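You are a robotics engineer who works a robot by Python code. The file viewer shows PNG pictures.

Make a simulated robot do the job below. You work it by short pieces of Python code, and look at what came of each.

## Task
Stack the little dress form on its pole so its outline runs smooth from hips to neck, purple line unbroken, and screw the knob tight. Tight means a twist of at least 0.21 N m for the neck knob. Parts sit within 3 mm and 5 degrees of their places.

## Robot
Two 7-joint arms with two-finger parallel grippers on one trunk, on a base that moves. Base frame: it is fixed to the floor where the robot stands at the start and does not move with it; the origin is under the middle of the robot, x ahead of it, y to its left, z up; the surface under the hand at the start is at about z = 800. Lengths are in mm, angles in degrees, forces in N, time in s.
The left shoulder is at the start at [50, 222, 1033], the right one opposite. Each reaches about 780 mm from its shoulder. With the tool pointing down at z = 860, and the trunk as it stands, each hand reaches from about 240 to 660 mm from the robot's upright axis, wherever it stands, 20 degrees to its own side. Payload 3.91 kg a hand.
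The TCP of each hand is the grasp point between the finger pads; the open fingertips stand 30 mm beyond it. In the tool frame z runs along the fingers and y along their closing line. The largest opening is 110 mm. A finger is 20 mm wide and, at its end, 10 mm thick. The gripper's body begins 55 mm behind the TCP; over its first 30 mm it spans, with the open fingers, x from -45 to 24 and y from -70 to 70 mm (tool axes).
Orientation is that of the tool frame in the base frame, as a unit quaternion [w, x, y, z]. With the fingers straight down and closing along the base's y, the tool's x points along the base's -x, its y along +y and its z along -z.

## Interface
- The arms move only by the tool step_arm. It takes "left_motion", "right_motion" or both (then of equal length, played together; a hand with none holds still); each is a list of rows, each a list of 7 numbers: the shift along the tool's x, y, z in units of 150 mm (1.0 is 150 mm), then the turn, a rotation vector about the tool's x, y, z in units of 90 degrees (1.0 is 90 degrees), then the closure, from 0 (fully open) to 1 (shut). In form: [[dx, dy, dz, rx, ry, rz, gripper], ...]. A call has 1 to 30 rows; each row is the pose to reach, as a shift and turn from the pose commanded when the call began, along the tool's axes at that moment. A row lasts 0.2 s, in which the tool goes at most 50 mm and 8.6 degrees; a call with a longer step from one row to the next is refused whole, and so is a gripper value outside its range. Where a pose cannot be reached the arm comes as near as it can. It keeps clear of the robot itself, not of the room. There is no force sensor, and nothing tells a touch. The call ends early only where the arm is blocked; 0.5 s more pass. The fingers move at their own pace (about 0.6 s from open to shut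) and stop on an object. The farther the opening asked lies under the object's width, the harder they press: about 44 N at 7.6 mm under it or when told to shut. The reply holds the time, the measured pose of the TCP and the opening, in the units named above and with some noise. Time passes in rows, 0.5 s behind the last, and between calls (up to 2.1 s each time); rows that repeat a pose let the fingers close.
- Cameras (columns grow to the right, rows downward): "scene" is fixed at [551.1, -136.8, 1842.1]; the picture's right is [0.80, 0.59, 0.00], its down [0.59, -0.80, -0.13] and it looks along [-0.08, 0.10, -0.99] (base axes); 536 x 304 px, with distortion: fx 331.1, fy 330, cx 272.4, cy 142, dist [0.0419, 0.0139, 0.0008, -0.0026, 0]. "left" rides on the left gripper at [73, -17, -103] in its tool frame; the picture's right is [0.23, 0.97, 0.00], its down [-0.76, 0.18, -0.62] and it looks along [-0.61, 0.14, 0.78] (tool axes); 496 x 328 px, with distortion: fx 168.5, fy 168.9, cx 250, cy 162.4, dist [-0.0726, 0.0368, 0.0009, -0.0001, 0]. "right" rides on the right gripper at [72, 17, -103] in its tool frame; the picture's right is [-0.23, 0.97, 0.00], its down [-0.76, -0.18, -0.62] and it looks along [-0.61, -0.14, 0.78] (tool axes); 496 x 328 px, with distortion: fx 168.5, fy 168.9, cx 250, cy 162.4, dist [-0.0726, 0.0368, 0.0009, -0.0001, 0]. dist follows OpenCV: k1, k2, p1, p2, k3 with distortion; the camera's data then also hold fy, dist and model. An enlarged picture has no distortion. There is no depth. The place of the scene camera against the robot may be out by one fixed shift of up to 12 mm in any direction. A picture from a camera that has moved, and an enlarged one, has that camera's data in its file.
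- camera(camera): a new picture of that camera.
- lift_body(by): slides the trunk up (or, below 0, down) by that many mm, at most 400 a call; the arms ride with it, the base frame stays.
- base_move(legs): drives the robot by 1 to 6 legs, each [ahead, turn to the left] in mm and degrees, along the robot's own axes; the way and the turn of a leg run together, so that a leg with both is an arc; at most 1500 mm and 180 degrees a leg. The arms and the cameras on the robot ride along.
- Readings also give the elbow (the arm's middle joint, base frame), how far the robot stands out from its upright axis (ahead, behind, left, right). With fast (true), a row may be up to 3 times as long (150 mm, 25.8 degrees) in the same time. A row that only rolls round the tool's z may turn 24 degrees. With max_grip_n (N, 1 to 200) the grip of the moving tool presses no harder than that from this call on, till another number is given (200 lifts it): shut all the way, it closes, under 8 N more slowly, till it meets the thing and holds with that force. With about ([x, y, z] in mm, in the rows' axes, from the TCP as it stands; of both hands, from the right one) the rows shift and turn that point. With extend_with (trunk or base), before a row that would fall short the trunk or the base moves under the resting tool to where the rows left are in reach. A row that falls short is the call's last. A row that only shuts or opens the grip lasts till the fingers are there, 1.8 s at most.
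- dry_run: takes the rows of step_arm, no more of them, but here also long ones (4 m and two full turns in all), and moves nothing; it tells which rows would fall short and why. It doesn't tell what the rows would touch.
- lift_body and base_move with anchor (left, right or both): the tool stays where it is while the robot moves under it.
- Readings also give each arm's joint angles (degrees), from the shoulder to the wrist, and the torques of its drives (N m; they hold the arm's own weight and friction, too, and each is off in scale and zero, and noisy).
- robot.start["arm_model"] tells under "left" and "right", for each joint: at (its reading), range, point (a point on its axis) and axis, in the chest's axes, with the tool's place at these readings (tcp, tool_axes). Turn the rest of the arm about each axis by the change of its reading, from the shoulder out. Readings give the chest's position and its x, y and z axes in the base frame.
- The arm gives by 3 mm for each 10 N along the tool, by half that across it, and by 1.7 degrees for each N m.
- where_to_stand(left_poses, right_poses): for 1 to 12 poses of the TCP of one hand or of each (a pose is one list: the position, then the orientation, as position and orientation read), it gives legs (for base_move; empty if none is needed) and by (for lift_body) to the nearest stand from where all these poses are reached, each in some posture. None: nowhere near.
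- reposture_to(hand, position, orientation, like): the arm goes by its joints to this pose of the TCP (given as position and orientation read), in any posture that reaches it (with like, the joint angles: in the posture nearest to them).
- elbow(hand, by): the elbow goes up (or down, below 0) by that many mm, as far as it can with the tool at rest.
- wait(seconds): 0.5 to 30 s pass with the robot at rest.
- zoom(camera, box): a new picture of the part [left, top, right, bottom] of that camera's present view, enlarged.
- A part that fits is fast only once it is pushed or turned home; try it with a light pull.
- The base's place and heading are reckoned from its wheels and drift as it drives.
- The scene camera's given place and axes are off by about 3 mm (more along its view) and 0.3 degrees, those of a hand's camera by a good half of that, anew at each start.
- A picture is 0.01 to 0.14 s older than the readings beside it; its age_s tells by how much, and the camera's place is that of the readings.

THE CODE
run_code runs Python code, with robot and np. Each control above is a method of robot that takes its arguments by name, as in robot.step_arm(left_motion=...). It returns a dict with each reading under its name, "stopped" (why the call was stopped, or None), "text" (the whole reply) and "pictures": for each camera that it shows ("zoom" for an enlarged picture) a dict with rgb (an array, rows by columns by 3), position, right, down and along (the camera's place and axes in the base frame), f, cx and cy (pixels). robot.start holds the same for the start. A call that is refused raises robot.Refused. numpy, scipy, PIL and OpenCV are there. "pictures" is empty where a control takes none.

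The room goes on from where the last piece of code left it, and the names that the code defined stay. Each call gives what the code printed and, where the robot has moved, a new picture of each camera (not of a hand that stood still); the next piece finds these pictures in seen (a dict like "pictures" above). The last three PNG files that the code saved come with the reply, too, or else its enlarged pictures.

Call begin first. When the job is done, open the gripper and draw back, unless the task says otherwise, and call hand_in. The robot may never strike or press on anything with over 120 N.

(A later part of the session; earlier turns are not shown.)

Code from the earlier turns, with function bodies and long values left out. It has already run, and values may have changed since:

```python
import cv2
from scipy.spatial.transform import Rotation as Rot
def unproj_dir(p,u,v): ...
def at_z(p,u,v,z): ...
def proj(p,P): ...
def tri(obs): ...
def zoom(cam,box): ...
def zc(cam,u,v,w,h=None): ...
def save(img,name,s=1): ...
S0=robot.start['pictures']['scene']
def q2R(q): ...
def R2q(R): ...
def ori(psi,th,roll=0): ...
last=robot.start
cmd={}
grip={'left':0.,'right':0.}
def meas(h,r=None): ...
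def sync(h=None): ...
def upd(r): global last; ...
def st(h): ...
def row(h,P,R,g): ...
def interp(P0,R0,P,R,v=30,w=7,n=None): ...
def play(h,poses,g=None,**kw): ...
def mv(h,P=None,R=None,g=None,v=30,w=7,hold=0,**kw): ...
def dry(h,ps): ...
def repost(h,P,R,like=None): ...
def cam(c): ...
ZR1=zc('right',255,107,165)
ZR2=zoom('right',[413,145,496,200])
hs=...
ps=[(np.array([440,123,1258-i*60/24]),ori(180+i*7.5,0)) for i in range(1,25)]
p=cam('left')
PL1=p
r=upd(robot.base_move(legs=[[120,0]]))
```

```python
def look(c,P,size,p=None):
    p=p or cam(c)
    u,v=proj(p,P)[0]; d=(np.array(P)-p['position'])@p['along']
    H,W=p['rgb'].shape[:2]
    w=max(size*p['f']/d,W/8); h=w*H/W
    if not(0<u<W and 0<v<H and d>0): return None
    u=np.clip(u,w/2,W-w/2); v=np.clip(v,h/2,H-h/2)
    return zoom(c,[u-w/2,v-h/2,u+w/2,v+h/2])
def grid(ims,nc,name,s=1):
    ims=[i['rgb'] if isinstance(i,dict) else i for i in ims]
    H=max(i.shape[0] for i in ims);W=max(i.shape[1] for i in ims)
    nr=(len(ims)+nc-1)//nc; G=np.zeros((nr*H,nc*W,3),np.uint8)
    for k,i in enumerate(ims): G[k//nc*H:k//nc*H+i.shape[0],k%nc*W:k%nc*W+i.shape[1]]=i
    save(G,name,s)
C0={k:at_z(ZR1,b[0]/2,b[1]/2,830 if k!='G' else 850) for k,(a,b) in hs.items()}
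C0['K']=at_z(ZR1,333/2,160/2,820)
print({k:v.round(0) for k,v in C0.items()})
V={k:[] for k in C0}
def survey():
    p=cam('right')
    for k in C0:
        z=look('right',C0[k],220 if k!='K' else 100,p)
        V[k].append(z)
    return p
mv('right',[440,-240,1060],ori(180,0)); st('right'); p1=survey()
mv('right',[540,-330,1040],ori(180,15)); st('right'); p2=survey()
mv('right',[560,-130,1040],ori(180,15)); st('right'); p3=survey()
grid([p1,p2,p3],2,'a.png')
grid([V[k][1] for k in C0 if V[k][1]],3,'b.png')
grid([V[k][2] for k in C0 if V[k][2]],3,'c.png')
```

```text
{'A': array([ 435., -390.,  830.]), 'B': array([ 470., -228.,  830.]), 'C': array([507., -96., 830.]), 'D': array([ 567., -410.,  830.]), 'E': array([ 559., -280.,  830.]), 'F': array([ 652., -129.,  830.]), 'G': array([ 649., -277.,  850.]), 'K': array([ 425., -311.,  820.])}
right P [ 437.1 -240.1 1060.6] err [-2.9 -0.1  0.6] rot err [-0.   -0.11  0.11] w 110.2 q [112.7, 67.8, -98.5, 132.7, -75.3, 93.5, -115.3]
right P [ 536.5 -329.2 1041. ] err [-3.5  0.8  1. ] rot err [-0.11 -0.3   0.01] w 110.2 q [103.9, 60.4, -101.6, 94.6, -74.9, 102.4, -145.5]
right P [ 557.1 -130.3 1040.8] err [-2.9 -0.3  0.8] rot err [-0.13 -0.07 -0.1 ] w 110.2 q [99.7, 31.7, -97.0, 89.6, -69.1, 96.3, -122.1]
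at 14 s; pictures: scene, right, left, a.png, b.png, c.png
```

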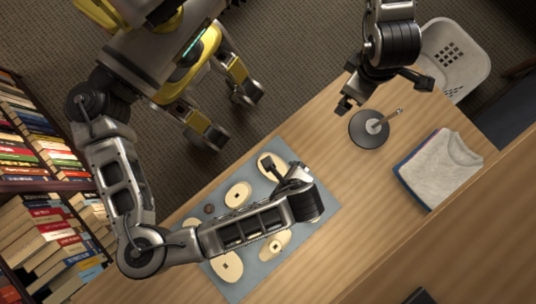

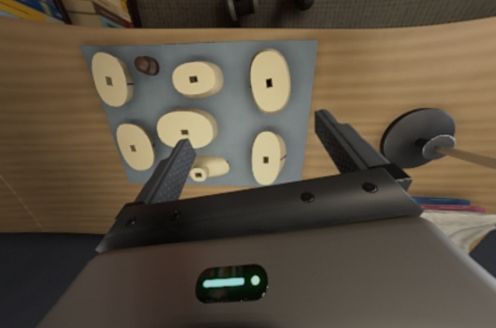

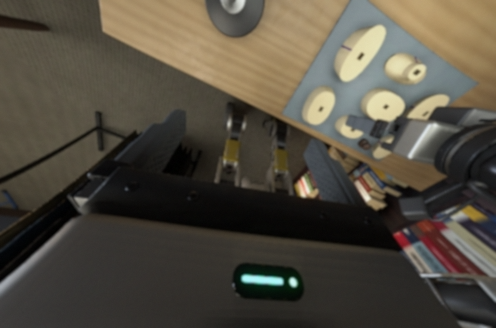

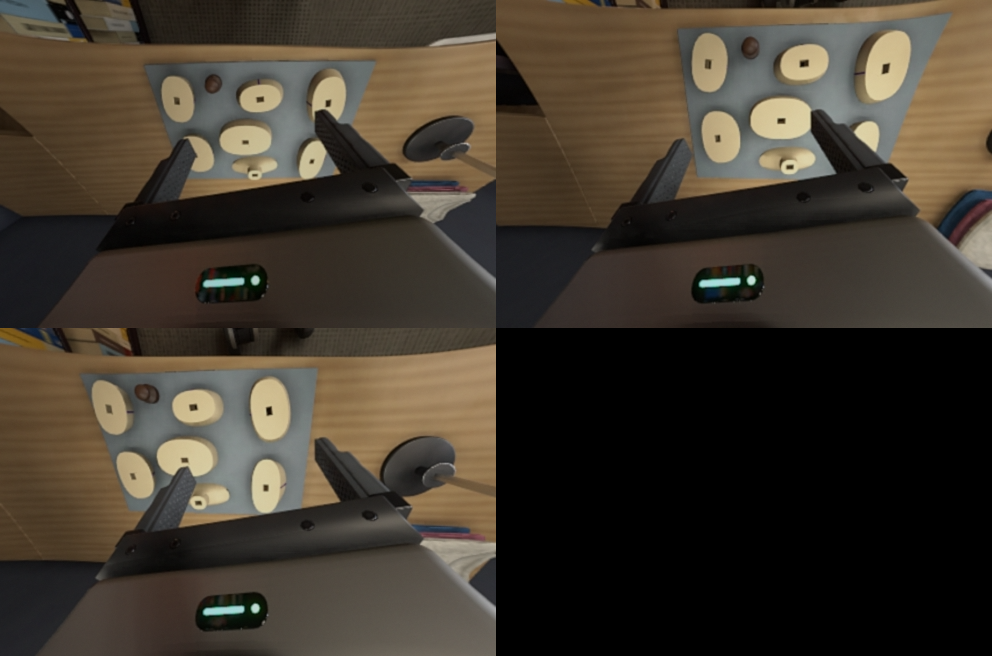

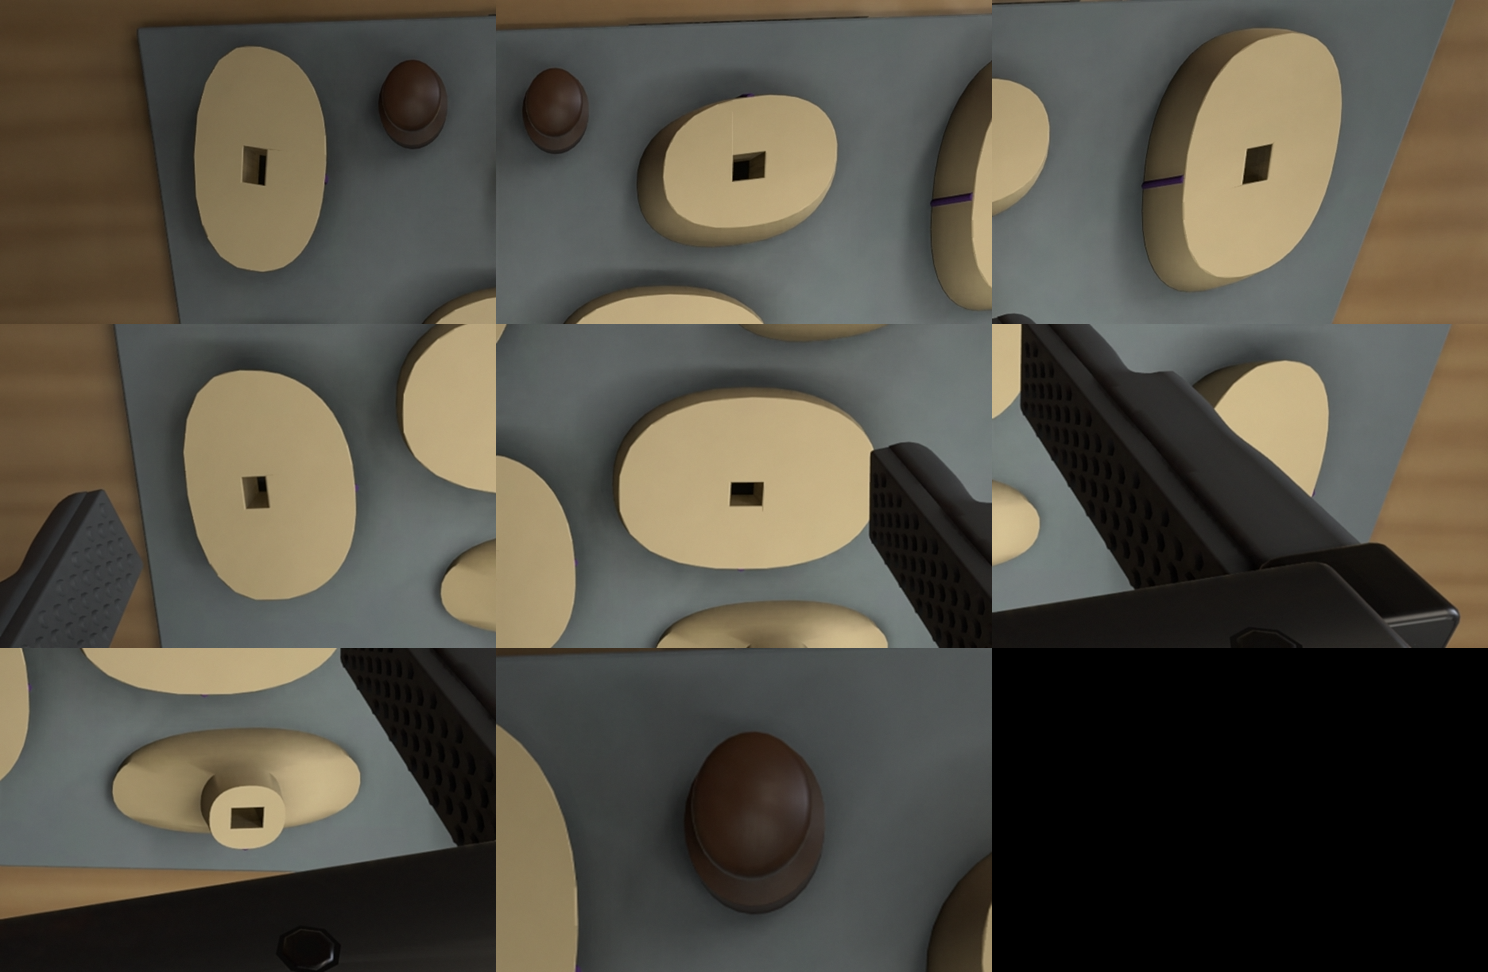

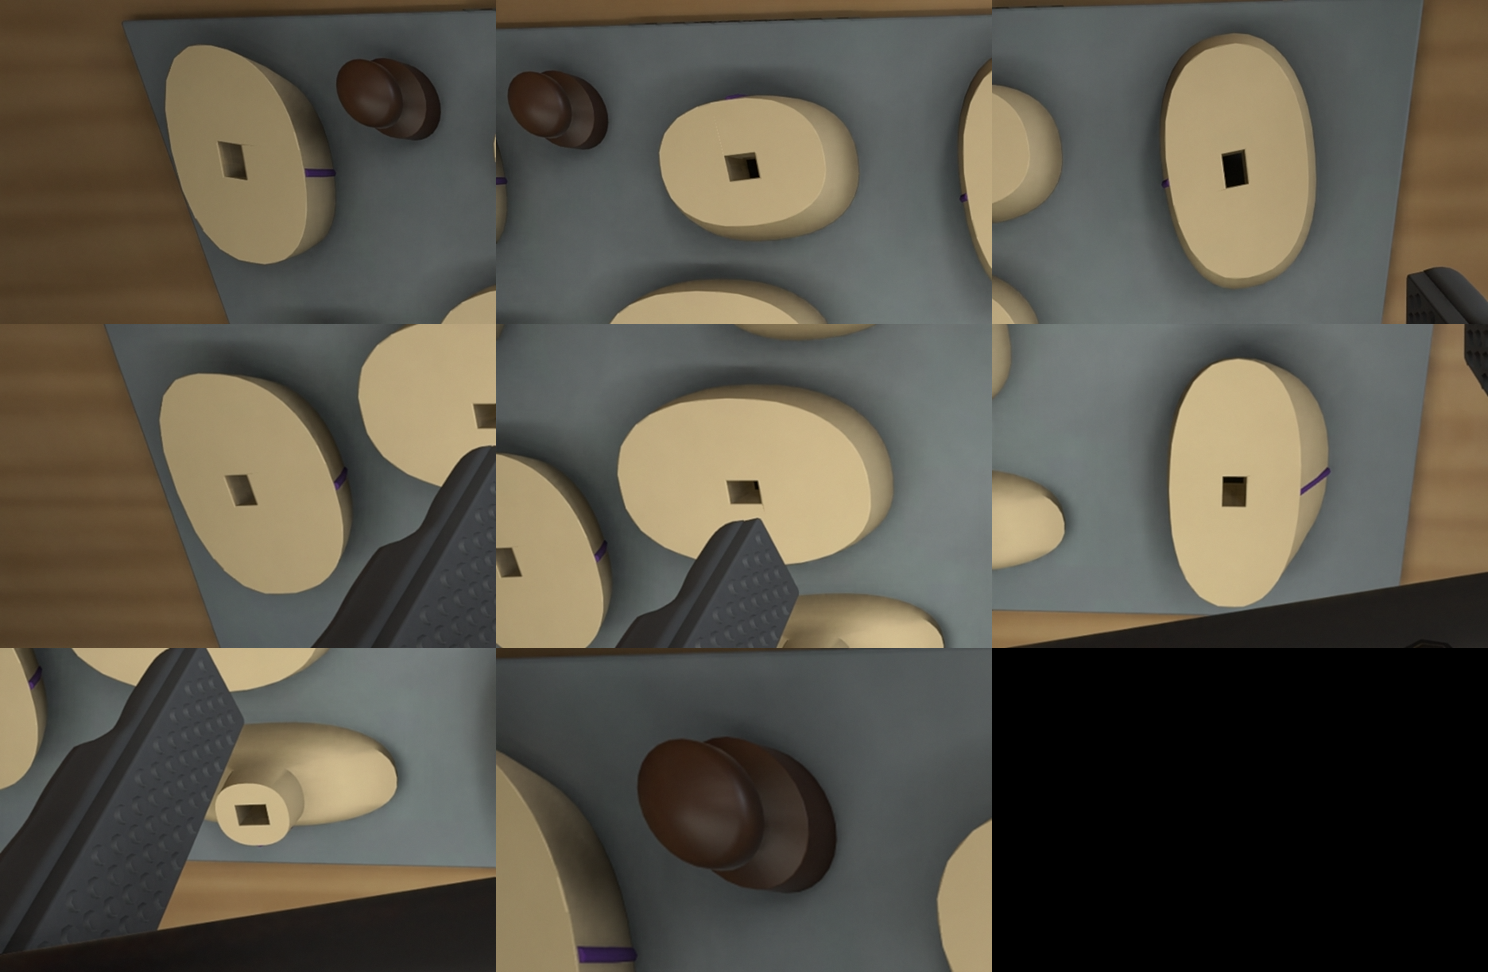

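```python
from scipy import ndimage as ndi
from scipy.optimize import least_squares
def topface(p,P,tol=14):
    im=cv2.GaussianBlur(p['rgb'].astype(np.float32),(0,0),0.7); g=im.mean(2)
    ring=proj(p,[np.array(P)+[11.5*np.cos(a),11.5*np.sin(a),0] for a in np.arange(0,6.28,.3)])
    vals=ndi.map_coordinates(g,[ring[:,1],ring[:,0]],order=1)
    gr=np.hypot(ndi.sobel(g,0),ndi.sobel(g,1))/8
    m=(abs(g-np.median(vals))<tol)&(gr<2.5)
    lab,n=ndi.label(m)
    l=ndi.map_coordinates(lab,[ring[:,1],ring[:,0]],order=0); l=np.bincount(l[l>0]).argmax()
    m=lab==l
    full=ndi.binary_fill_holes(m); holes,n=ndi.label(ndi.binary_opening(full&~m,iterations=2))
    if n==0: return full,None
    hl=np.argmax(np.bincount(holes.ravel())[1:])+1
    return full,holes==hl
def contour(m):
    c=max(cv2.findContours(m.astype(np.uint8),cv2.RETR_EXTERNAL,cv2.CHAIN_APPROX_NONE)[0],key=len)[:,0,:]
    return c.astype(float)
def at_zs(p,uv,z):
    uv=np.array(uv,float)
    d=np.outer((uv[:,0]-p['cx'])/p['f'],p['right'])+np.outer((uv[:,1]-p['cy'])/p['f'],p['down'])+p['along']
    return p['position']+d*((z-p['position'][2])/d[:,2])[:,None]
HP={}
for k in 'ABCDEFG':
    obs=[]
    for i,p in enumerate(V[k]):
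        try:
            full,h=topface(p,C0[k])
            if h is None: continue
            cy,cx=ndi.center_of_mass(h); 
            if np.linalg.norm(proj(p,C0[k])[0]-[cx,cy])<30: obs.append((p,cx,cy))
        except Exception as e: print(k,i,e)
    if len(obs)>1:
        X,res=tri(obs); HP[k]=X; print(k,X.round(1),res)
    else: print(k,'few')
```

```text
A [ 436.8 -384.7  840.2] [array([-1.4, -0. ]), array([ 0.8, -1.5]), array([1.2, 1.7])]
B [ 472.4 -226.7  839.6] [array([-1.8,  0.2]), array([ 1.3, -1.5]), array([1. , 1.2])]
C [508.8 -97.7 839.6] [array([-2.3,  0.3]), array([ 1.8, -1.8]), array([1. , 1.1])]
D [ 566.7 -405.9  840. ] [array([-0.1, -1.1]), array([0.2, 1. ])]
E [ 559.3 -277.8  839.8] [array([-2.,  0.]), array([ 1.4, -1.5]), array([0.9, 1.5])]
F [ 648.1 -130.5  842.7] [array([-0.6,  0.6]), array([ 0.5, -0.7])]
G [ 650.  -275.8  853.9] [array([-2.4,  0.2]), array([ 1.6, -1.2]), array([1., 1.])]
at 14 s; pictures: none, as the robot has not moved
```

```python
print('mat corner',tri([(V['A'][1],139,29),(V['A'][2],124,20)]))
print('C purple bottom',tri([(V['C'][1],1143-992,185),(V['C'][2],1163-992,184)]))
def ortho(p,c,z,psi=0,half=75,s=3):
    # rows: +heading up, columns: right
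    a=np.radians(psi); f=np.array([np.cos(a),np.sin(a)]); r=np.array([np.sin(a),-np.cos(a)])
    t=(np.arange(2*half*s)+.5)/s-half
    U,W=np.meshgrid(t,-t)
    XY=np.array(c[:2])+U[...,None]*r+W[...,None]*f
    Pw=np.concatenate([XY,np.full(U.shape+(1,),z)],-1).reshape(-1,3)
    uv=proj(p,Pw).reshape(U.shape+(2,)).astype(np.float32)
    return cv2.remap(p['rgb'],uv[...,0],uv[...,1],cv2.INTER_CUBIC)
def fit_hole(p,P,z,psi0):
    # sub-pixel fit of the hole's rim in the plane z
    c=np.array(P[:2],float);psi=psi0;a,b=6.5,6.5
    g=p['rgb'].astype(np.float32).mean(2)
    full,h=topface(p,[P[0],P[1],z])
    cy,cx=ndi.center_of_mass(h); c=at_z(p,cx,cy,z)[:2]
    pts=at_zs(p,contour(h),z)[:,:2]
    (c0,c1),(w,hh),ang=cv2.minAreaRect(pts.astype(np.float32))
    while ang-psi0>45: ang-=90;w,hh=hh,w
    while ang-psi0<-45: ang+=90;w,hh=hh,w
    x=np.array([c0,c1,ang,w/2-.4,hh/2-.4])
    for it in range(3):
        an=np.radians(x[2]);e=[np.array([np.cos(an),np.sin(an)]),np.array([-np.sin(an),np.cos(an)])]
        E=[]
        for ax in (0,1):
            for sg in(1,-1):
                for t in np.linspace(-.7,.7,11):
                    d=np.linspace(-1.6,2.2,39)
                    Q=x[:2]+np.outer(sg*(x[3+ax]+d),e[ax])+t*x[4-ax]*e[1-ax]
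                    uv=proj(p,np.c_[Q,np.full(len(Q),z)])
                    v=ndi.map_coordinates(g,[uv[:,1],uv[:,0]],order=1)
                    dv=np.gradient(ndi.gaussian_filter1d(v,1.5)); j=np.argmax(dv[2:-2])+2
                    o=0.5*(dv[j-1]-dv[j+1])/(dv[j-1]-2*dv[j]+dv[j+1]-1e-9); o=np.clip(o,-1,1)
                    E.append((ax,sg,Q[j]+(Q[1]-Q[0])*o))
        def f(x):
            an=np.radians(x[2]);e=[np.array([np.cos(an),np.sin(an)]),np.array([-np.sin(an),np.cos(an)])]
            return [sg*(q-x[:2])@e[ax]-x[3+ax] for ax,sg,q in E]
        x=least_squares(f,x,loss='soft_l1',f_scale=.1).x
    return x,at_zs(p,contour(ndi.binary_dilation(full,iterations=2)),z)[:,:2]
front0={'A':77,'B':167,'C':-103,'D':77,'E':-13,'F':77,'G':-13}
ims=[];FR={}
for k in 'ABCDEFG':
    z=840 if k!='G' else 854
    L=[]
    for i,p in enumerate(V[k]):
        try:
            x,o=fit_hole(p,HP[k],z,front0[k])
            if np.linalg.norm(x[:2]-HP[k][:2])>4: continue
            an=np.radians(x[2]); f=(o-x[:2])@[np.cos(an),np.sin(an)]; s=(o-x[:2])@[-np.sin(an),np.cos(an)]
            print(k,i,x[:3].round(1),(2*x[3:]).round(1),'front %.1f back %.1f sides %.1f %.1f'%(f.max(),f.min(),s.max(),s.min()))
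            L.append(x)
        except Exception as e: print(k,i,'fail')
    FR[k]=np.median(L,0)
    ims.append(ortho(V[k][1 if k!='F' else 2],FR[k],z,FR[k][2],75,2))
grid(ims,4,'a.png')
```

```text
mat corner (array([ 365.72009632, -428.06769151,  809.76879521]), [array([-0.8, -2.8]), array([1.7, 2.6])])
C purple bottom (array([ 507.35360929, -133.3887433 ,  812.63319769]), [array([ 0.2, -1.4]), array([0.1, 1.4])])
A 0 [ 437.1 -384.2   68.4] [10.8 14.7] front 32.9 back -28.0 sides 44.5 -44.4
A 1 [ 437.3 -385.4   68.6] [10.7 14.6] front 32.9 back -27.8 sides 44.5 -44.3
A 2 [ 436.2 -385.    68. ] [10.7 14.7] front 33.1 back -28.1 sides 44.7 -44.3
B 0 [ 472.4 -226.1  173.1] [10.5 14.6] front 26.7 back -24.7 sides 38.7 -38.9
B 1 [ 472.9 -227.6  172.7] [10.6 14.5] front 26.6 back -24.9 sides 38.8 -39.0
B 2 [ 471.8 -227.2  173. ] [10.6 14.5] front 26.7 back -24.8 sides 38.7 -39.4
C 0 [508.9 -96.9 -92.3] [10.5 14.5] front 30.6 back -32.7 sides 38.4 -48.3
C 1 [509.5 -98.8 -92.5] [10.5 14.5] front 30.6 back -32.7 sides 48.6 -48.2
C 2 [508.4 -98.2 -92.6] [10.5 14.5] front 30.7 back -32.9 sides 48.6 -48.2
D 1 [ 567.3 -406.    81.1] [10.7 14.6] front 43.9 back -30.7 sides 52.2 -52.2
D 2 [ 566.3 -405.7   80.4] [10.7 14.7] front 44.7 back -30.9 sides 52.4 -52.1
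E 0 [ 559.4 -277.   -11.5] [10.7 14.5] front 34.5 back -40.7 sides 57.6 -57.2
E 1 [ 559.6 -278.6  -12. ] [10.6 14.5] front 34.4 back -40.3 sides 55.2 -56.7
E 2 [ 558.5 -278.1  -11.7] [10.6 14.6] front 33.7 back -40.7 sides 57.8 -57.2
F 0 [ 650.2 -129.6   77.3] [10.5 14.4] front 28.9 back -28.7 sides 59.2 -58.6
F 1 fail
F 2 [ 649.8 -131.1   77.3] [10.5 14.5] front 28.9 back -28.7 sides 59.3 -58.9
G 0 [ 650.  -274.7   -9.5] [10.4 14.5] front 15.7 back -15.6 sides 16.9 -16.6
G 1 [ 650.5 -276.6   -8.9] [10.4 14.5] front 15.8 back -15.7 sides 17.5 -16.5
G 2 [ 649.4 -276.1   -9.8] [10.4 14.5] front 15.5 back -15.6 sides 16.9 -16.8
at 14 s; pictures: a.png
```

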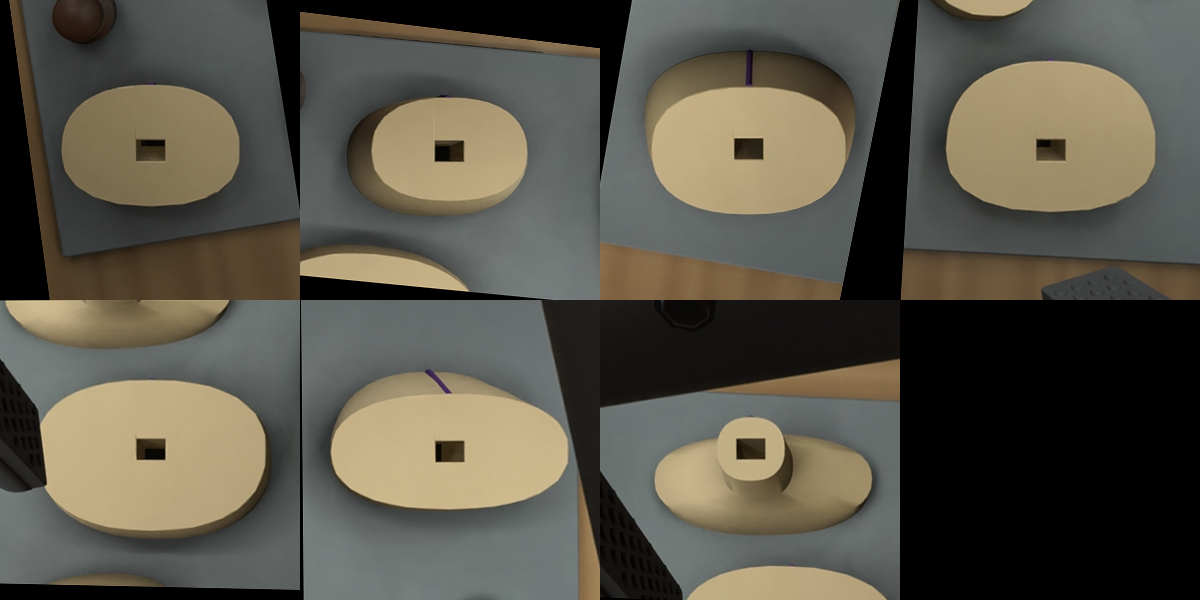

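```python
OUT={}
for k,i in zip('ABCDEF',[1,1,2,1,0,2]):
    x,o=fit_hole(V[k][i],HP[k],840,front0[k]); an=np.radians(x[2])
    OUT[k]=np.c_[(o-x[:2])@[np.cos(an),np.sin(an)],(o-x[:2])@[-np.sin(an),np.cos(an)]]
def place(o,x,z):
    an=np.radians(x[2]); return np.c_[x[:2]+o@np.array([[np.cos(an),np.sin(an)],[-np.sin(an),np.cos(an)]]),np.full(len(o),z)]
def draw(p,pts,col=(255,0,0),im=None,step=1):
    im=p['rgb'].copy() if im is None else im
    for u,v in proj(p,pts[::step]):
        if 0<=u<im.shape[1]-1 and 0<=v<im.shape[0]-1: im[int(round(v)),int(round(u))]=col
    return im
order='ECBADFG'
ims=[]
for a,b in zip('EECBADF',order):
    for i in (0,2):
        ims.append(draw(V[b][i],place(OUT[a],FR[b],810),step=3))
grid(ims[:6],2,'a.png'); grid(ims[6:],2,'b.png')
```

```text
at 14 s; pictures: a.png, b.png
```

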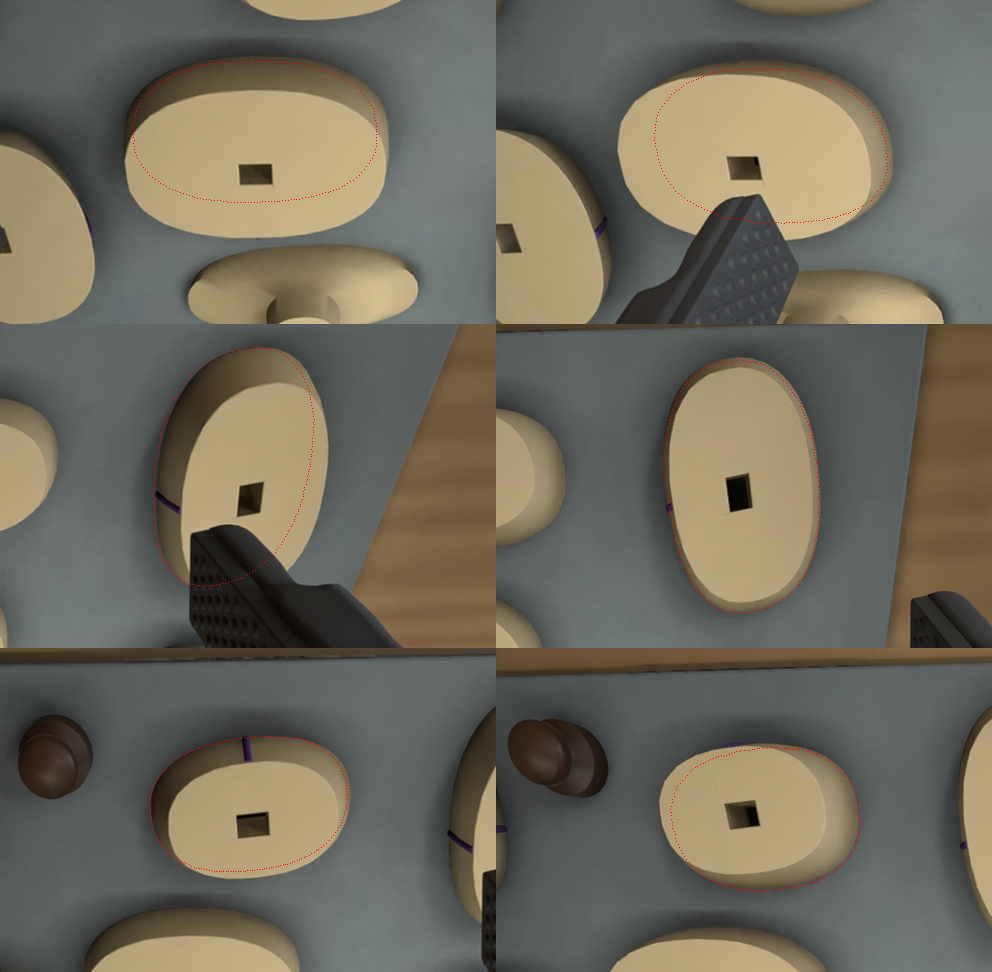

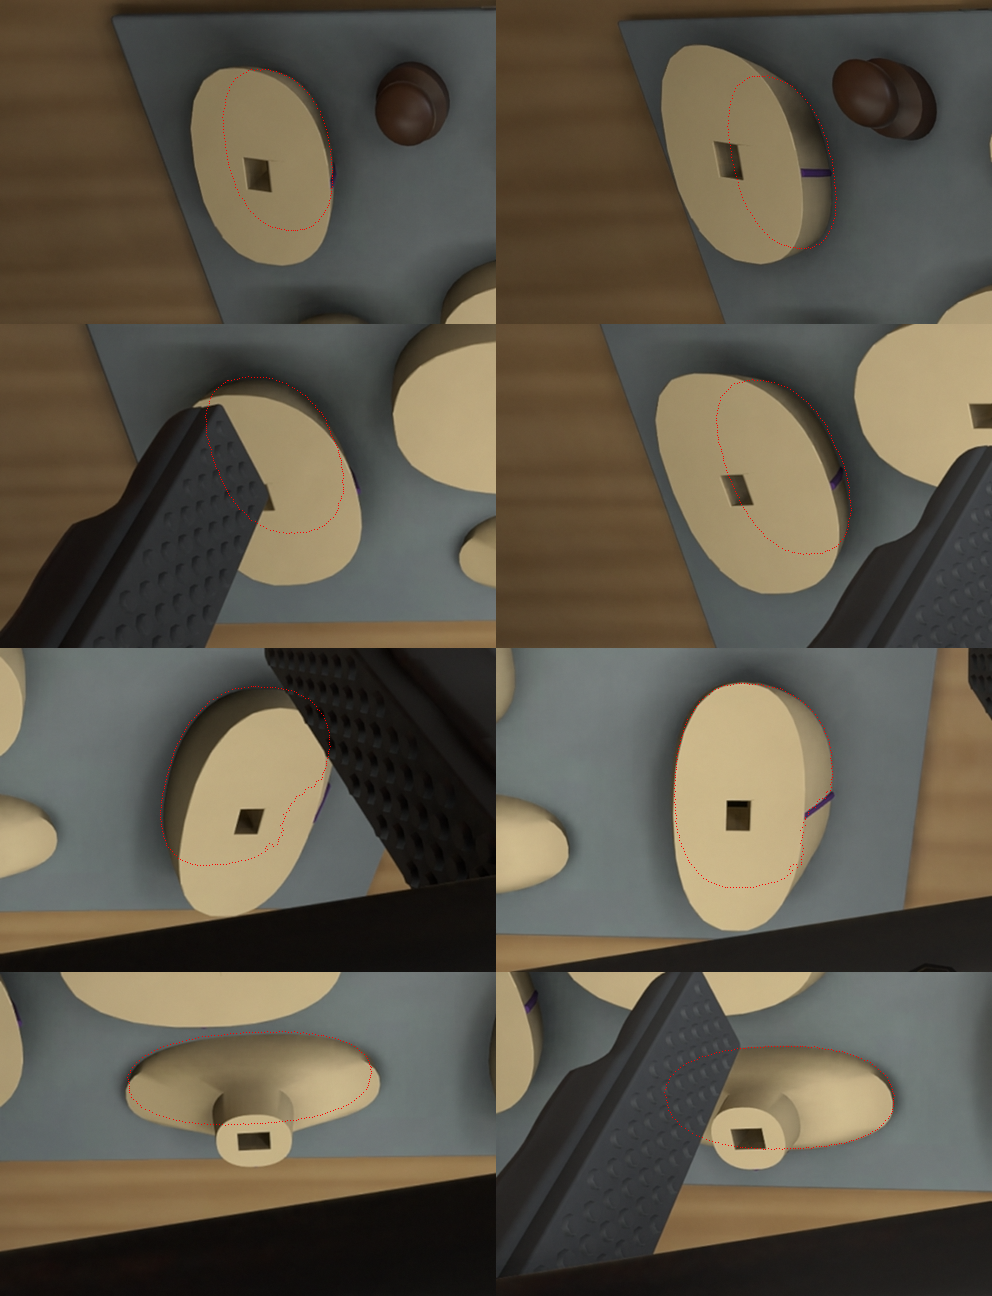

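```python
mv('left',[520,230,1200],ori(0,0))
P0,R0=cmd['left']
ps=interp(P0,R0,np.array([540,230,1210.]),ori(-15,80))
dry('left',ps)
play('left',ps); st('left'); PL2=cam('left'); save(PL2['rgb'],'a.png',2)
```

```text
left hand would fall short: row 11, 12 (row 11: joint 4 at its end (1 is at the shoulder); short by 0.0 mm and 7.0 degrees; the last pose is in reach with the trunk moved by -100.0 mm; with extend_with the robot looks for a place from which the rows are in reach)
left P [ 535.3  231.1 1209.4] err [-4.7  1.1 -0.6] rot err [ 1.82 13.37  1.61] w 110.0 q [142.5, 81.7, -116.5, 143.6, -119.6, 57.6, 62.6]
at 18 s; pictures: scene, left, a.png
```

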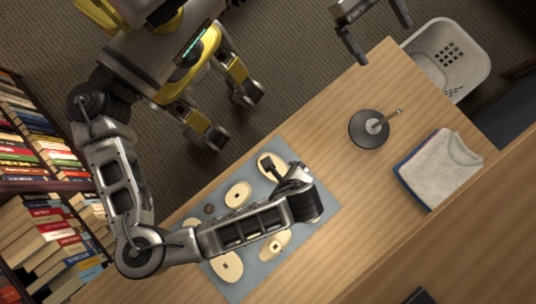

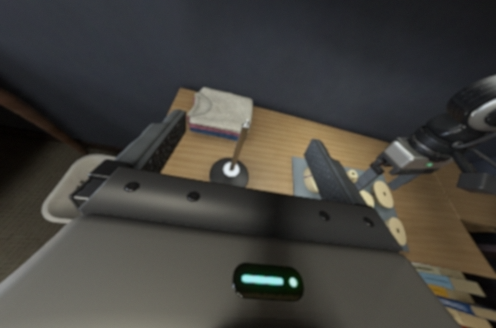

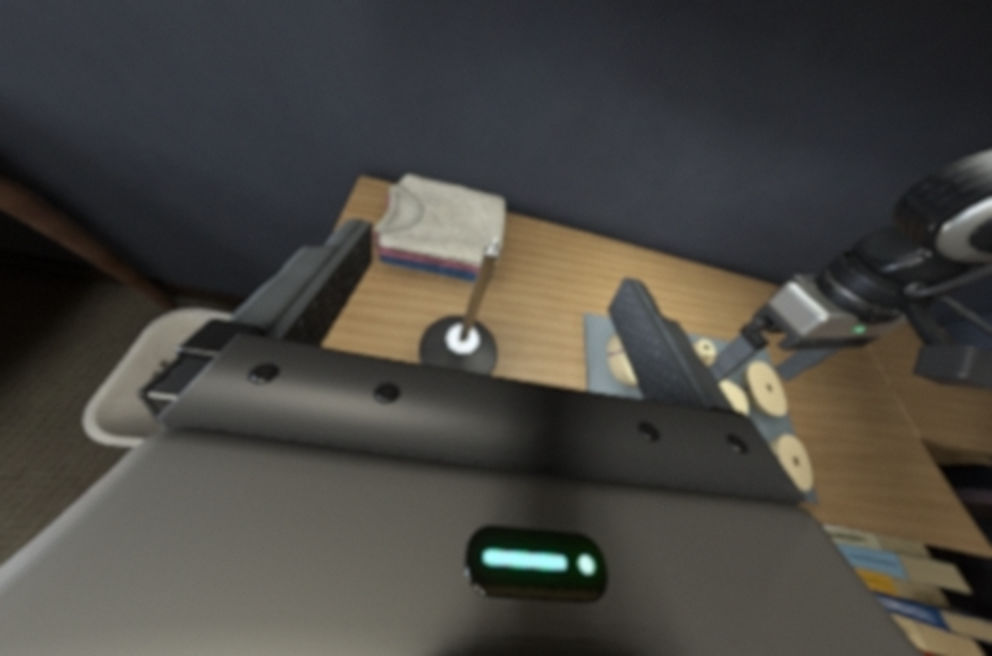

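```python
r=upd(robot.wait(seconds=0.5)); sync()
def play(h,poses,g=None,check=True,**kw):
    if g is not None: grip[h]=g
    for i in range(0,len(poses),30):
        ch=poses[i:i+30]; rows=[row(h,P,R,grip[h]) for P,R in ch]
        if check:
            t=robot.dry_run(**{h+'_motion':rows})['text']
            if 'every row is in reach' not in t: print(t); raise RuntimeError('out of reach')
        r=upd(robot.step_arm(**{h+'_motion':rows},**kw))
        P,R=meas(h)
        if r.get('stopped') or np.linalg.norm(P-ch[-1][0])>12 or np.degrees(Rot.from_matrix(R.T@ch[-1][1]).magnitude())>4:
            print('SHORT',r['text'][:600]); sync(h); raise RuntimeError('short')
        cmd[h]=(np.array(ch[-1][0],float),ch[-1][1])
    return r
mv('left',[560,250,1210],ori(-5,62))
for rl in (90,-90):
    print(rl, ori(-5,62,rl)[:,0].round(2)); dry('left',interp(*cmd['left'],np.array([560,250,1210.]),ori(-5,62,rl)))
st('left')
```

```text
90 [-0.09 -1.    0.  ]
every row is in reach
-90 [0.09 1.   0.  ]
every row is in reach
left P [ 557.8  248.1 1210.3] err [-2.2 -1.9  0.3] rot err [-0.12 -0.57  0.26] w 110.0 q [145.2, 74.3, -119.8, 137.9, -118.8, 64.0, 67.4]
at 19 s; pictures: scene, left
```

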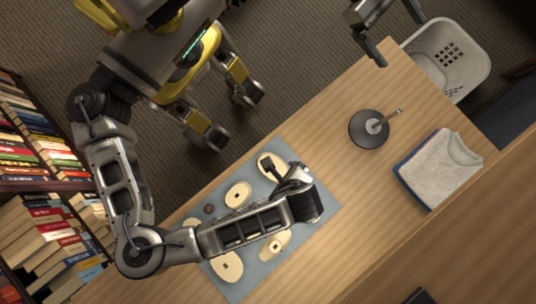

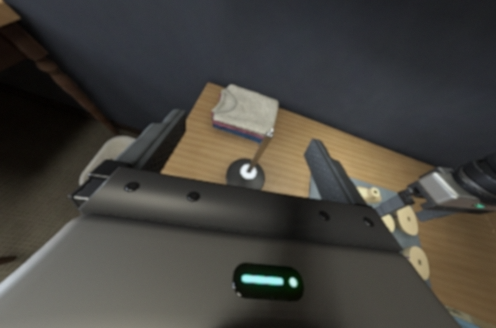

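```python
mv('left',[560,250,1210],ori(-5,62,-90)); st('left'); PL3=cam('left'); save(np.rot90(PL3['rgb'],1),'a.png',2)
print(PL3['right'],PL3['down'],PL3['along'])
```

```text
left P [ 559.3  250.7 1211.3] err [-0.7  0.7  1.3] rot err [ 0.03 -0.39  0.21] w 110.0 q [138.5, 75.6, -112.6, 137.8, -118.8, 65.4, 155.7]
[0.4685 0.1886 0.8631] [-0.5322 -0.7195  0.4462] [ 0.7051 -0.6684 -0.2366]
at 22 s; pictures: scene, left, a.png
```

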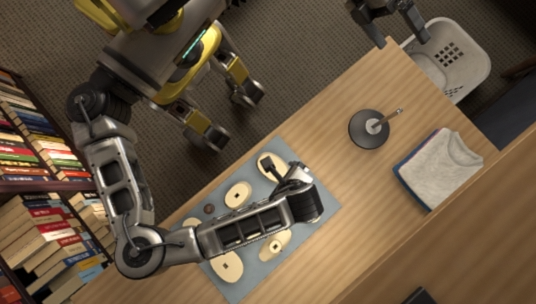

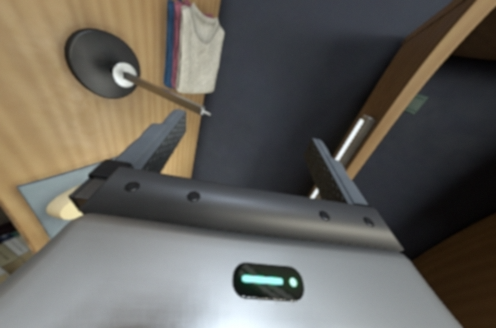

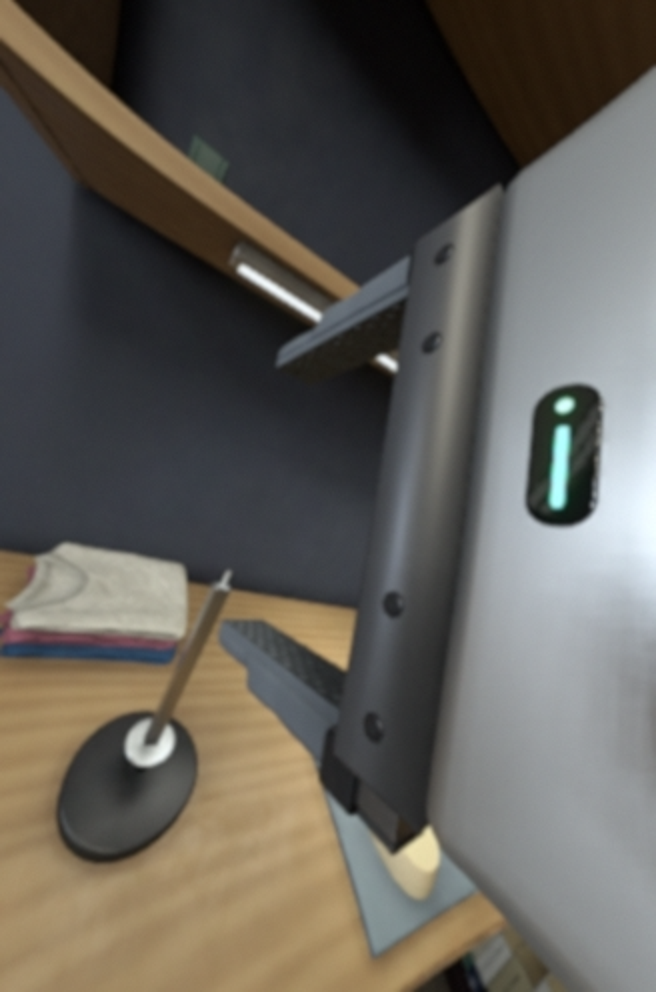

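```python
n=np.cross(unproj_dir(S0,330,288),unproj_dir(S0,497,148))
for u,v in [(450,55),(372.5,150)]:
    d=unproj_dir(PL3,u,v); o=PL3['position']; t=(S0['position']-o)@n/(d@n); print((o+t*d).round(0))
ZL1=zc('left',200,110,70); ZL2=zc('left',110,68,110)
grid([ZL1,ZL2],1,'a.png',2)
print(tri([(ZR2,823/2,380/2),(PL3,209,114),(PL2,247,121)]))
```

```text
[ 842.  336. 1364.]
[ 803.  186. 1360.]
(array([ 679.09665787,  185.03775556, 1077.8368204 ]), [array([-0. ,  2.7]), array([-0.1,  0.2]), array([-0.3,  0.4])])
at 22 s; pictures: a.png
```

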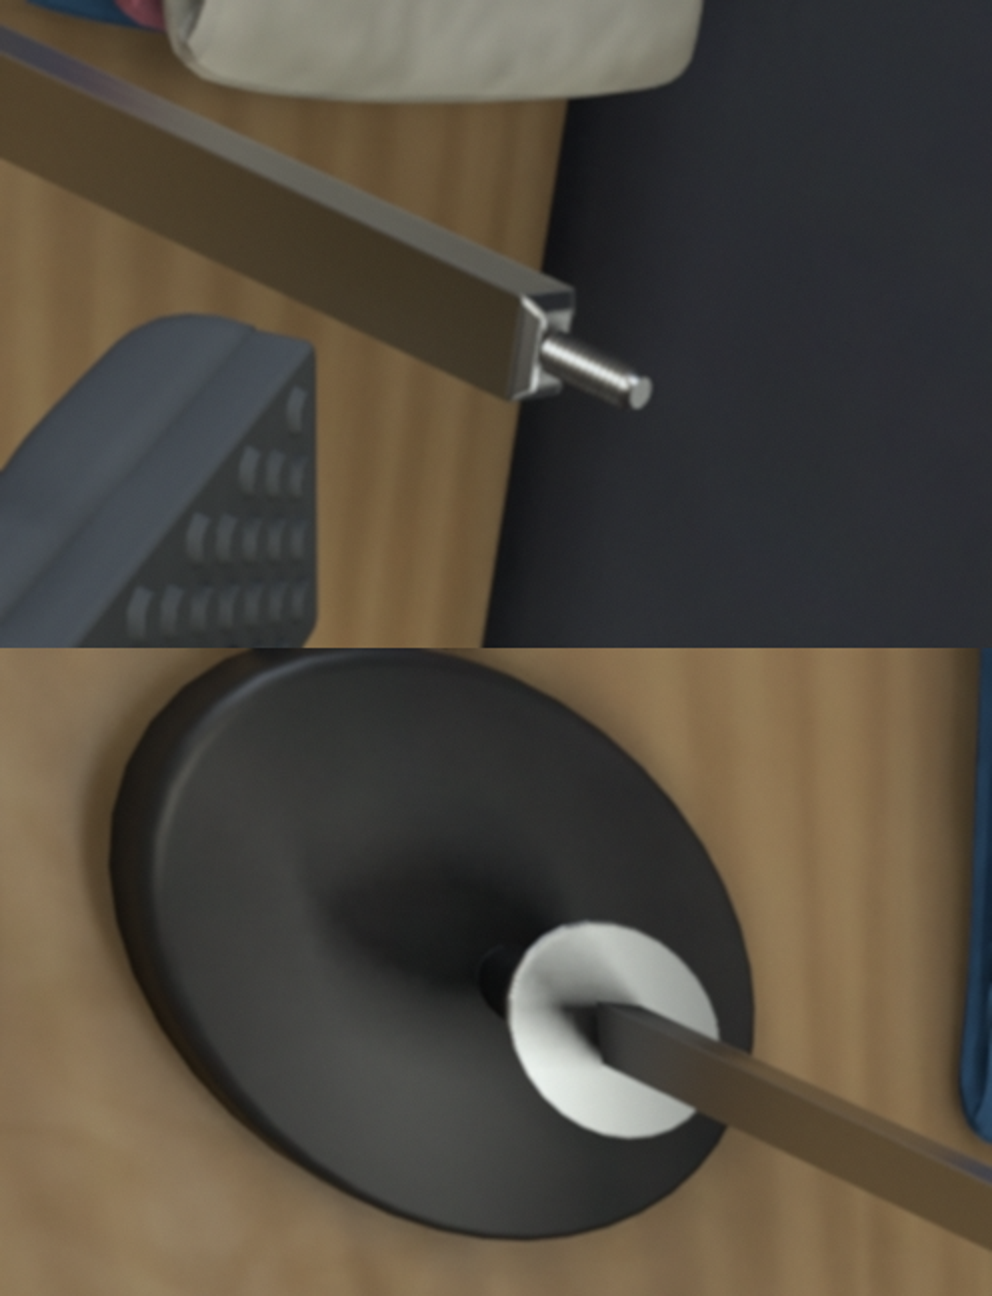

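```python
mv('left',[560,250,1210],ori(-5,50,0))
mv('left',[520,250,1180],ori(-5,0,0))
mv('left',[500,250,1180],ori(-45,0,0)); st('left'); print(last['left_elbow'],last['stands out'])
PL4=cam('left'); save((255*(PL4['rgb']/255.)**.6),'a.png',2); save((255*(PL1['rgb']/255.)**.6),'b.png',2)
```

```text
left P [ 499.1  249.6 1179.3] err [-0.9 -0.4 -0.7] rot err [-0.07 -0.47 -0.18] w 110.0 q [136.6, 55.8, -111.3, 109.1, -60.8, 98.8, 5.7]
[303.8, 460.4, 1313.7] [536.0, 293.0, 527.0, 427.0]
at 29 s; pictures: scene, left, a.png, b.png
```

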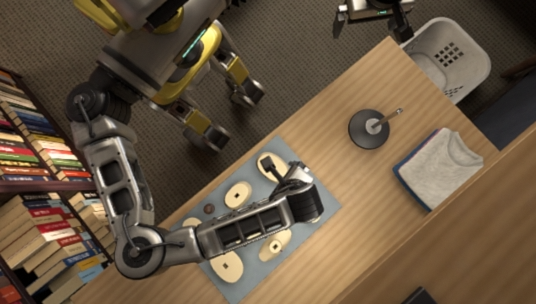

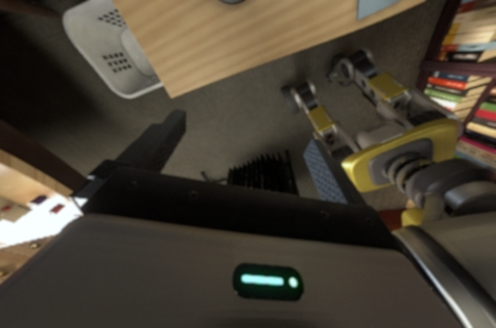

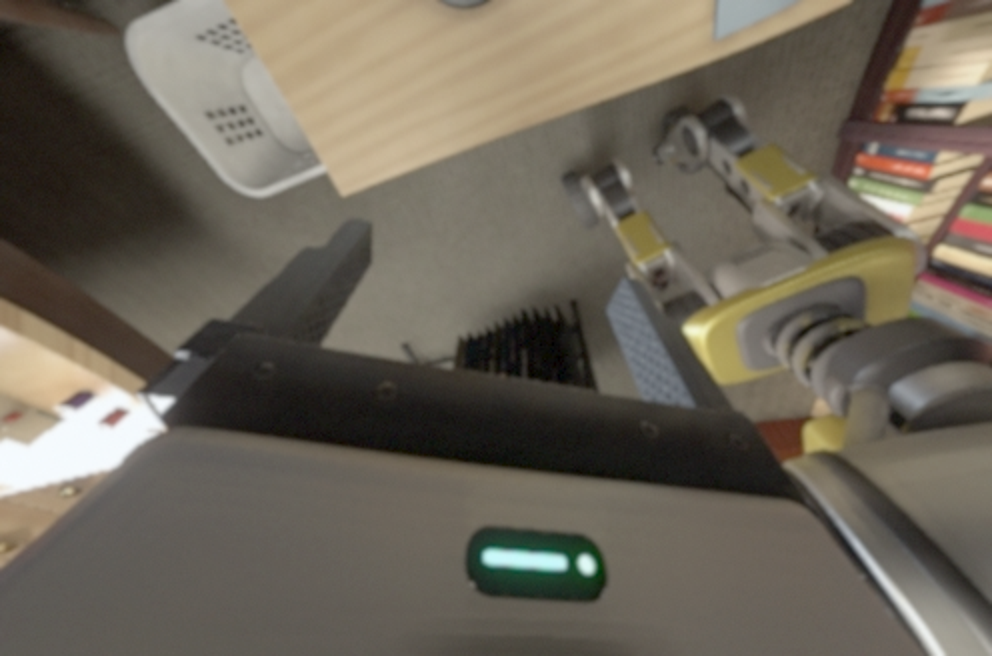

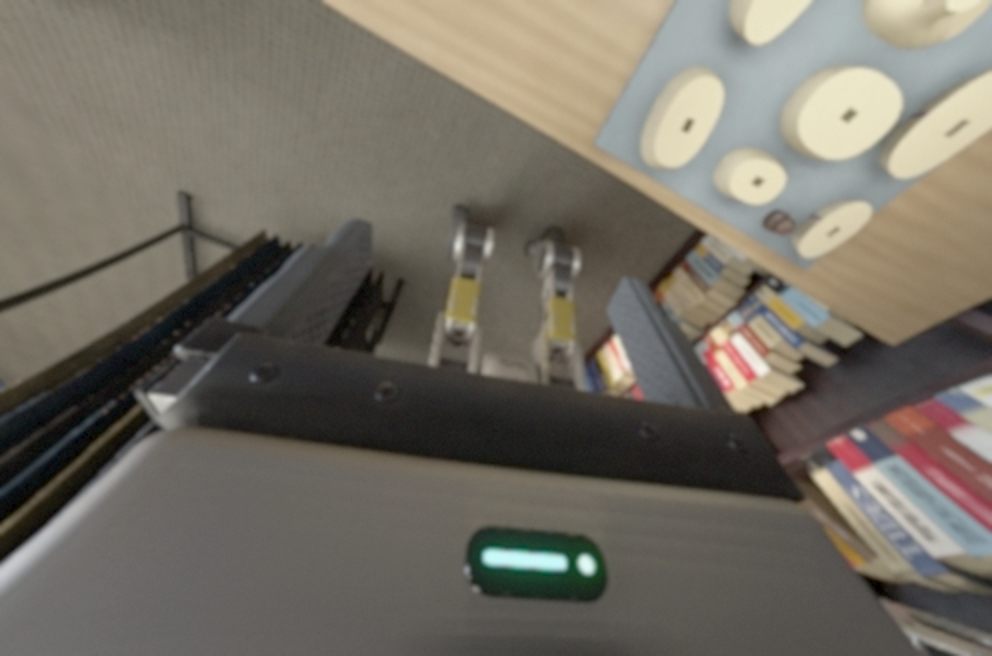

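```python
print('rack foot far',at_z(PL4,202,172,20).round(0),at_z(PL1,92,96,20).round(0))
print('rack foot near',at_z(PL4,287,150,20).round(0),at_z(PL1,201,139,20).round(0))
print('garment',tri([(PL4,230,170),(PL1,132,116)]))
print('hip corner', at_z(PL4,342,162,780).round(0), at_z(PL4,456,122,780).round(0))
print('table corner',at_z(PL4,171,98,808).round(0),at_z(PL4,425,0,808).round(0))
print('left furniture', [at_z(PL4,70,192,z).round(0) for z in (700,900,1100)])
print('bookshelf',at_z(PL1,325,145,0).round(0),at_z(PL4,410,110,0).round(0))
```

```text
rack foot far [-127. 1214.   20.] [-124. 1218.   20.]
rack foot near [-334.  379.   20.] [-323.  385.   20.]
garment (array([-100.30048606,  814.06720879,  250.36852679]), [array([ 0.3, -0.8]), array([-1. ,  0.5])])
hip corner [ 40. 117. 780.] [  14. -237.  780.]
table corner [558. 476. 808.] [ 413. -118.  808.]
left furniture [array([ 511., 1377.,  700.]), array([528., 978., 900.]), array([ 545.,  579., 1100.])]
bookshelf [-142. -729.    0.] [-515. -622.    0.]
at 29 s; pictures: none, as the robot has not moved
```

```python
mv('right',[480,-260,1080],ori(180,0))
mv('left',[520,180,1200],ori(-45,0))
r=upd(robot.base_move(legs=[[0,22],[50,0]])); print(r['text'])
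for i in range(3):
    r=upd(robot.wait(seconds=2)); print(r['chest position'],r['chest axes'],r['robot x, y, heading'],r['right_position'])
sync()
```

```text
clock: 33.8
left_position: [467.0, 335.3, 1202.2]
left_orientation: [0.0, 0.981, -0.196, 0.002]
left_width: 110.0
left_joint angles: [135.0, 41.8, -109.0, 101.1, -55.9, 96.1, 10.7]
left_joint torques: [9.82, -1.56, 4.31, -2.36, -0.07, -0.13, 0.11]
left_elbow: [218.6, 478.6, 1348.8]
right_position: [598.8, -85.9, 1081.1]
right_orientation: [0.001, -0.197, 0.98, 0.001]
right_width: 110.2
right_joint angles: [109.2, 66.1, -94.6, 121.9, -76.6, 96.8, -124.0]
right_joint torques: [8.26, -1.58, 4.75, -0.55, -0.05, 0.08, 0.11]
right_elbow: [523.5, -359.2, 1233.0]
trunk travel left (down, up): [-428.0, 54.0]
robot x, y, heading: [170.1, 23.5, 22.4]
stands out: [485.0, 293.0, 476.0, 549.0]
chest position: [169.8, 19.6, 1185.4]
chest axes: [[0.9246, 0.381, 0.0004], [-0.381, 0.9246, 0.0], [-0.0004, -0.0002, 1.0]]
[169.7, 19.0, 1186.2] [[0.9246, 0.381, 0.0], [-0.381, 0.9246, 0.0], [0.0, 0.0, 1.0]] [170.4, 23.6, 22.4] [598.4, -85.0, 1080.1]
[169.7, 19.0, 1186.2] [[0.9246, 0.381, 0.0], [-0.381, 0.9246, 0.0], [0.0, 0.0, 1.0]] [170.4, 23.6, 22.4] [598.4, -85.0, 1080.1]
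[169.7, 19.0, 1186.2] [[0.9246, 0.381, 0.0], [-0.381, 0.9246, 0.0], [0.0, 0.0, 1.0]] [170.4, 23.6, 22.4] [598.4, -85.0, 1080.1]
at 40 s; pictures: scene, right, left
```

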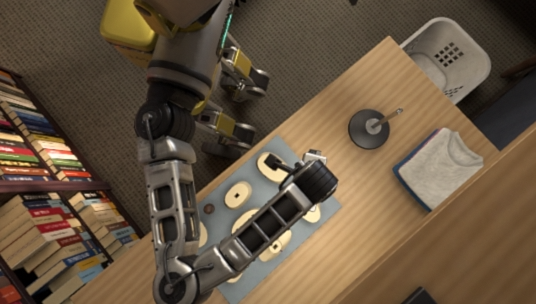

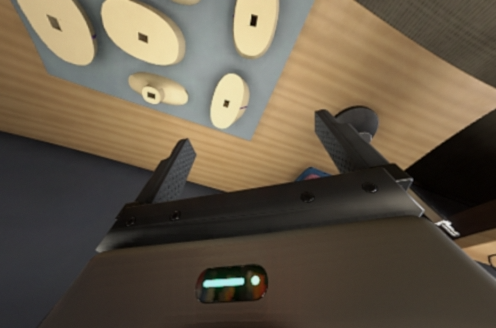

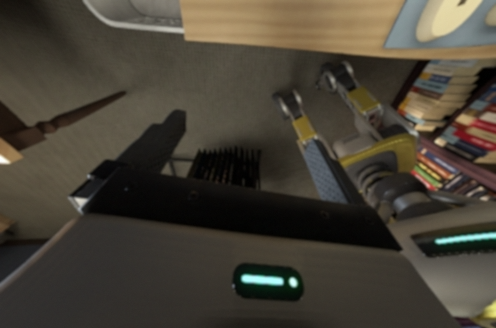

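```python
PT=np.array([679,185,1078.])
mv('right',[580,-60,1130],ori(77,0)); st('right')
mv('right',[640,60,1140],ori(77,55)); st('right')
PV=[]
def polev():
    p=cam('right'); a=look('right',PT-[0,0,8],50,p); b=look('right',[679,185,850],150,p); PV.append((p,a,b))
polev()
mv('right',[679,150,1140]); st('right'); polev()
grid([PV[0][1],PV[0][2],PV[1][1],PV[1][2]],2,'a.png')
```

```text
right P [ 581.1  -60.2 1130. ] err [ 1.1 -0.2  0. ] rot err [-0.41 -0.03 -0.49] w 110.2 q [121.1, 59.4, -98.4, 120.0, -67.1, 98.3, 6.8]
right P [ 640.    59.6 1139.6] err [ 0.  -0.4 -0.4] rot err [-0.13  0.19 -0.18] w 110.2 q [103.4, 67.8, -92.1, 121.9, -80.2, 41.3, 0.2]
right P [ 680.6  150.4 1140.5] err [1.6 0.4 0.5] rot err [-0.16 -0.02 -0.11] w 110.2 q [102.3, 48.3, -94.0, 105.6, -84.3, 38.0, 4.4]
at 47 s; pictures: scene, right, a.png
```

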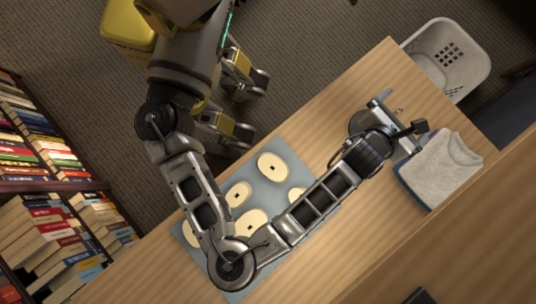

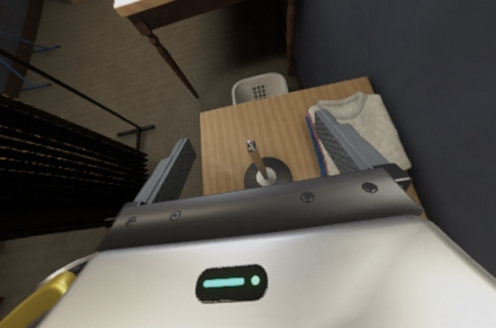

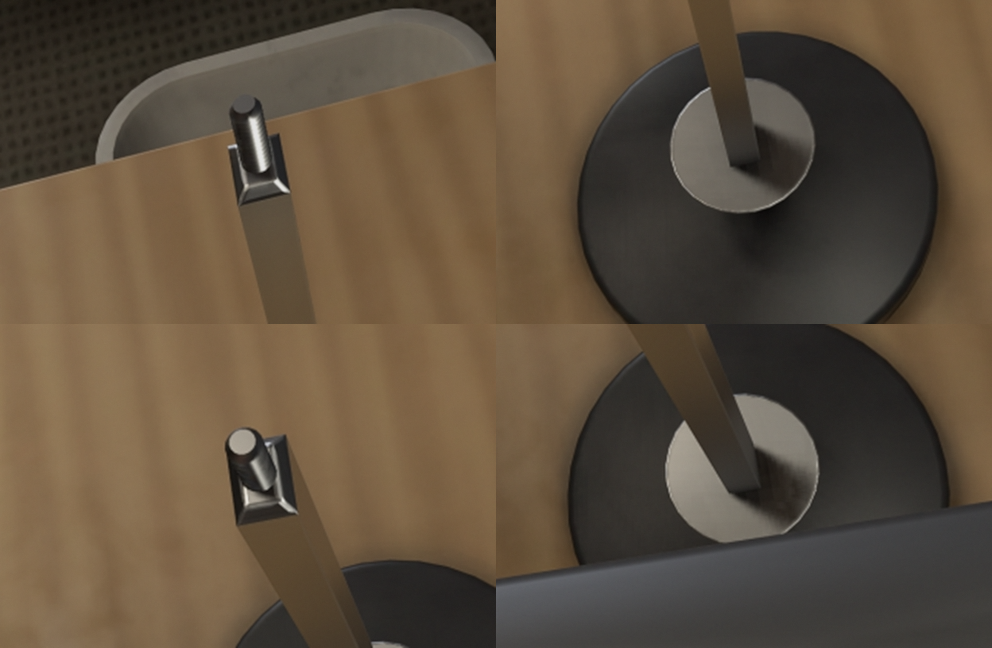

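```python
mv('right',[600,170,1130]); st('right'); polev()
mv('right',[670,182,1125]); st('right'); polev()
grid([PV[i][1]['rgb'][60:260,150:350] for i in range(4)],2,'a.png',3)
grid([PV[2][2],PV[3][2]],2,'b.png')
```

```text
right P [ 599.8  170.5 1130.1] err [-0.2  0.5  0.1] rot err [-0.06 -0.14 -0.08] w 110.2 q [106.1, 45.8, -97.5, 120.1, -104.2, 37.4, 32.1]
right P [ 671.   182.2 1125.1] err [1.  0.2 0.1] rot err [-0.19  0.01  0.18] w 110.2 q [102.7, 42.5, -97.3, 104.0, -89.6, 34.6, 11.0]
at 49 s; pictures: scene, right, a.png, b.png
```

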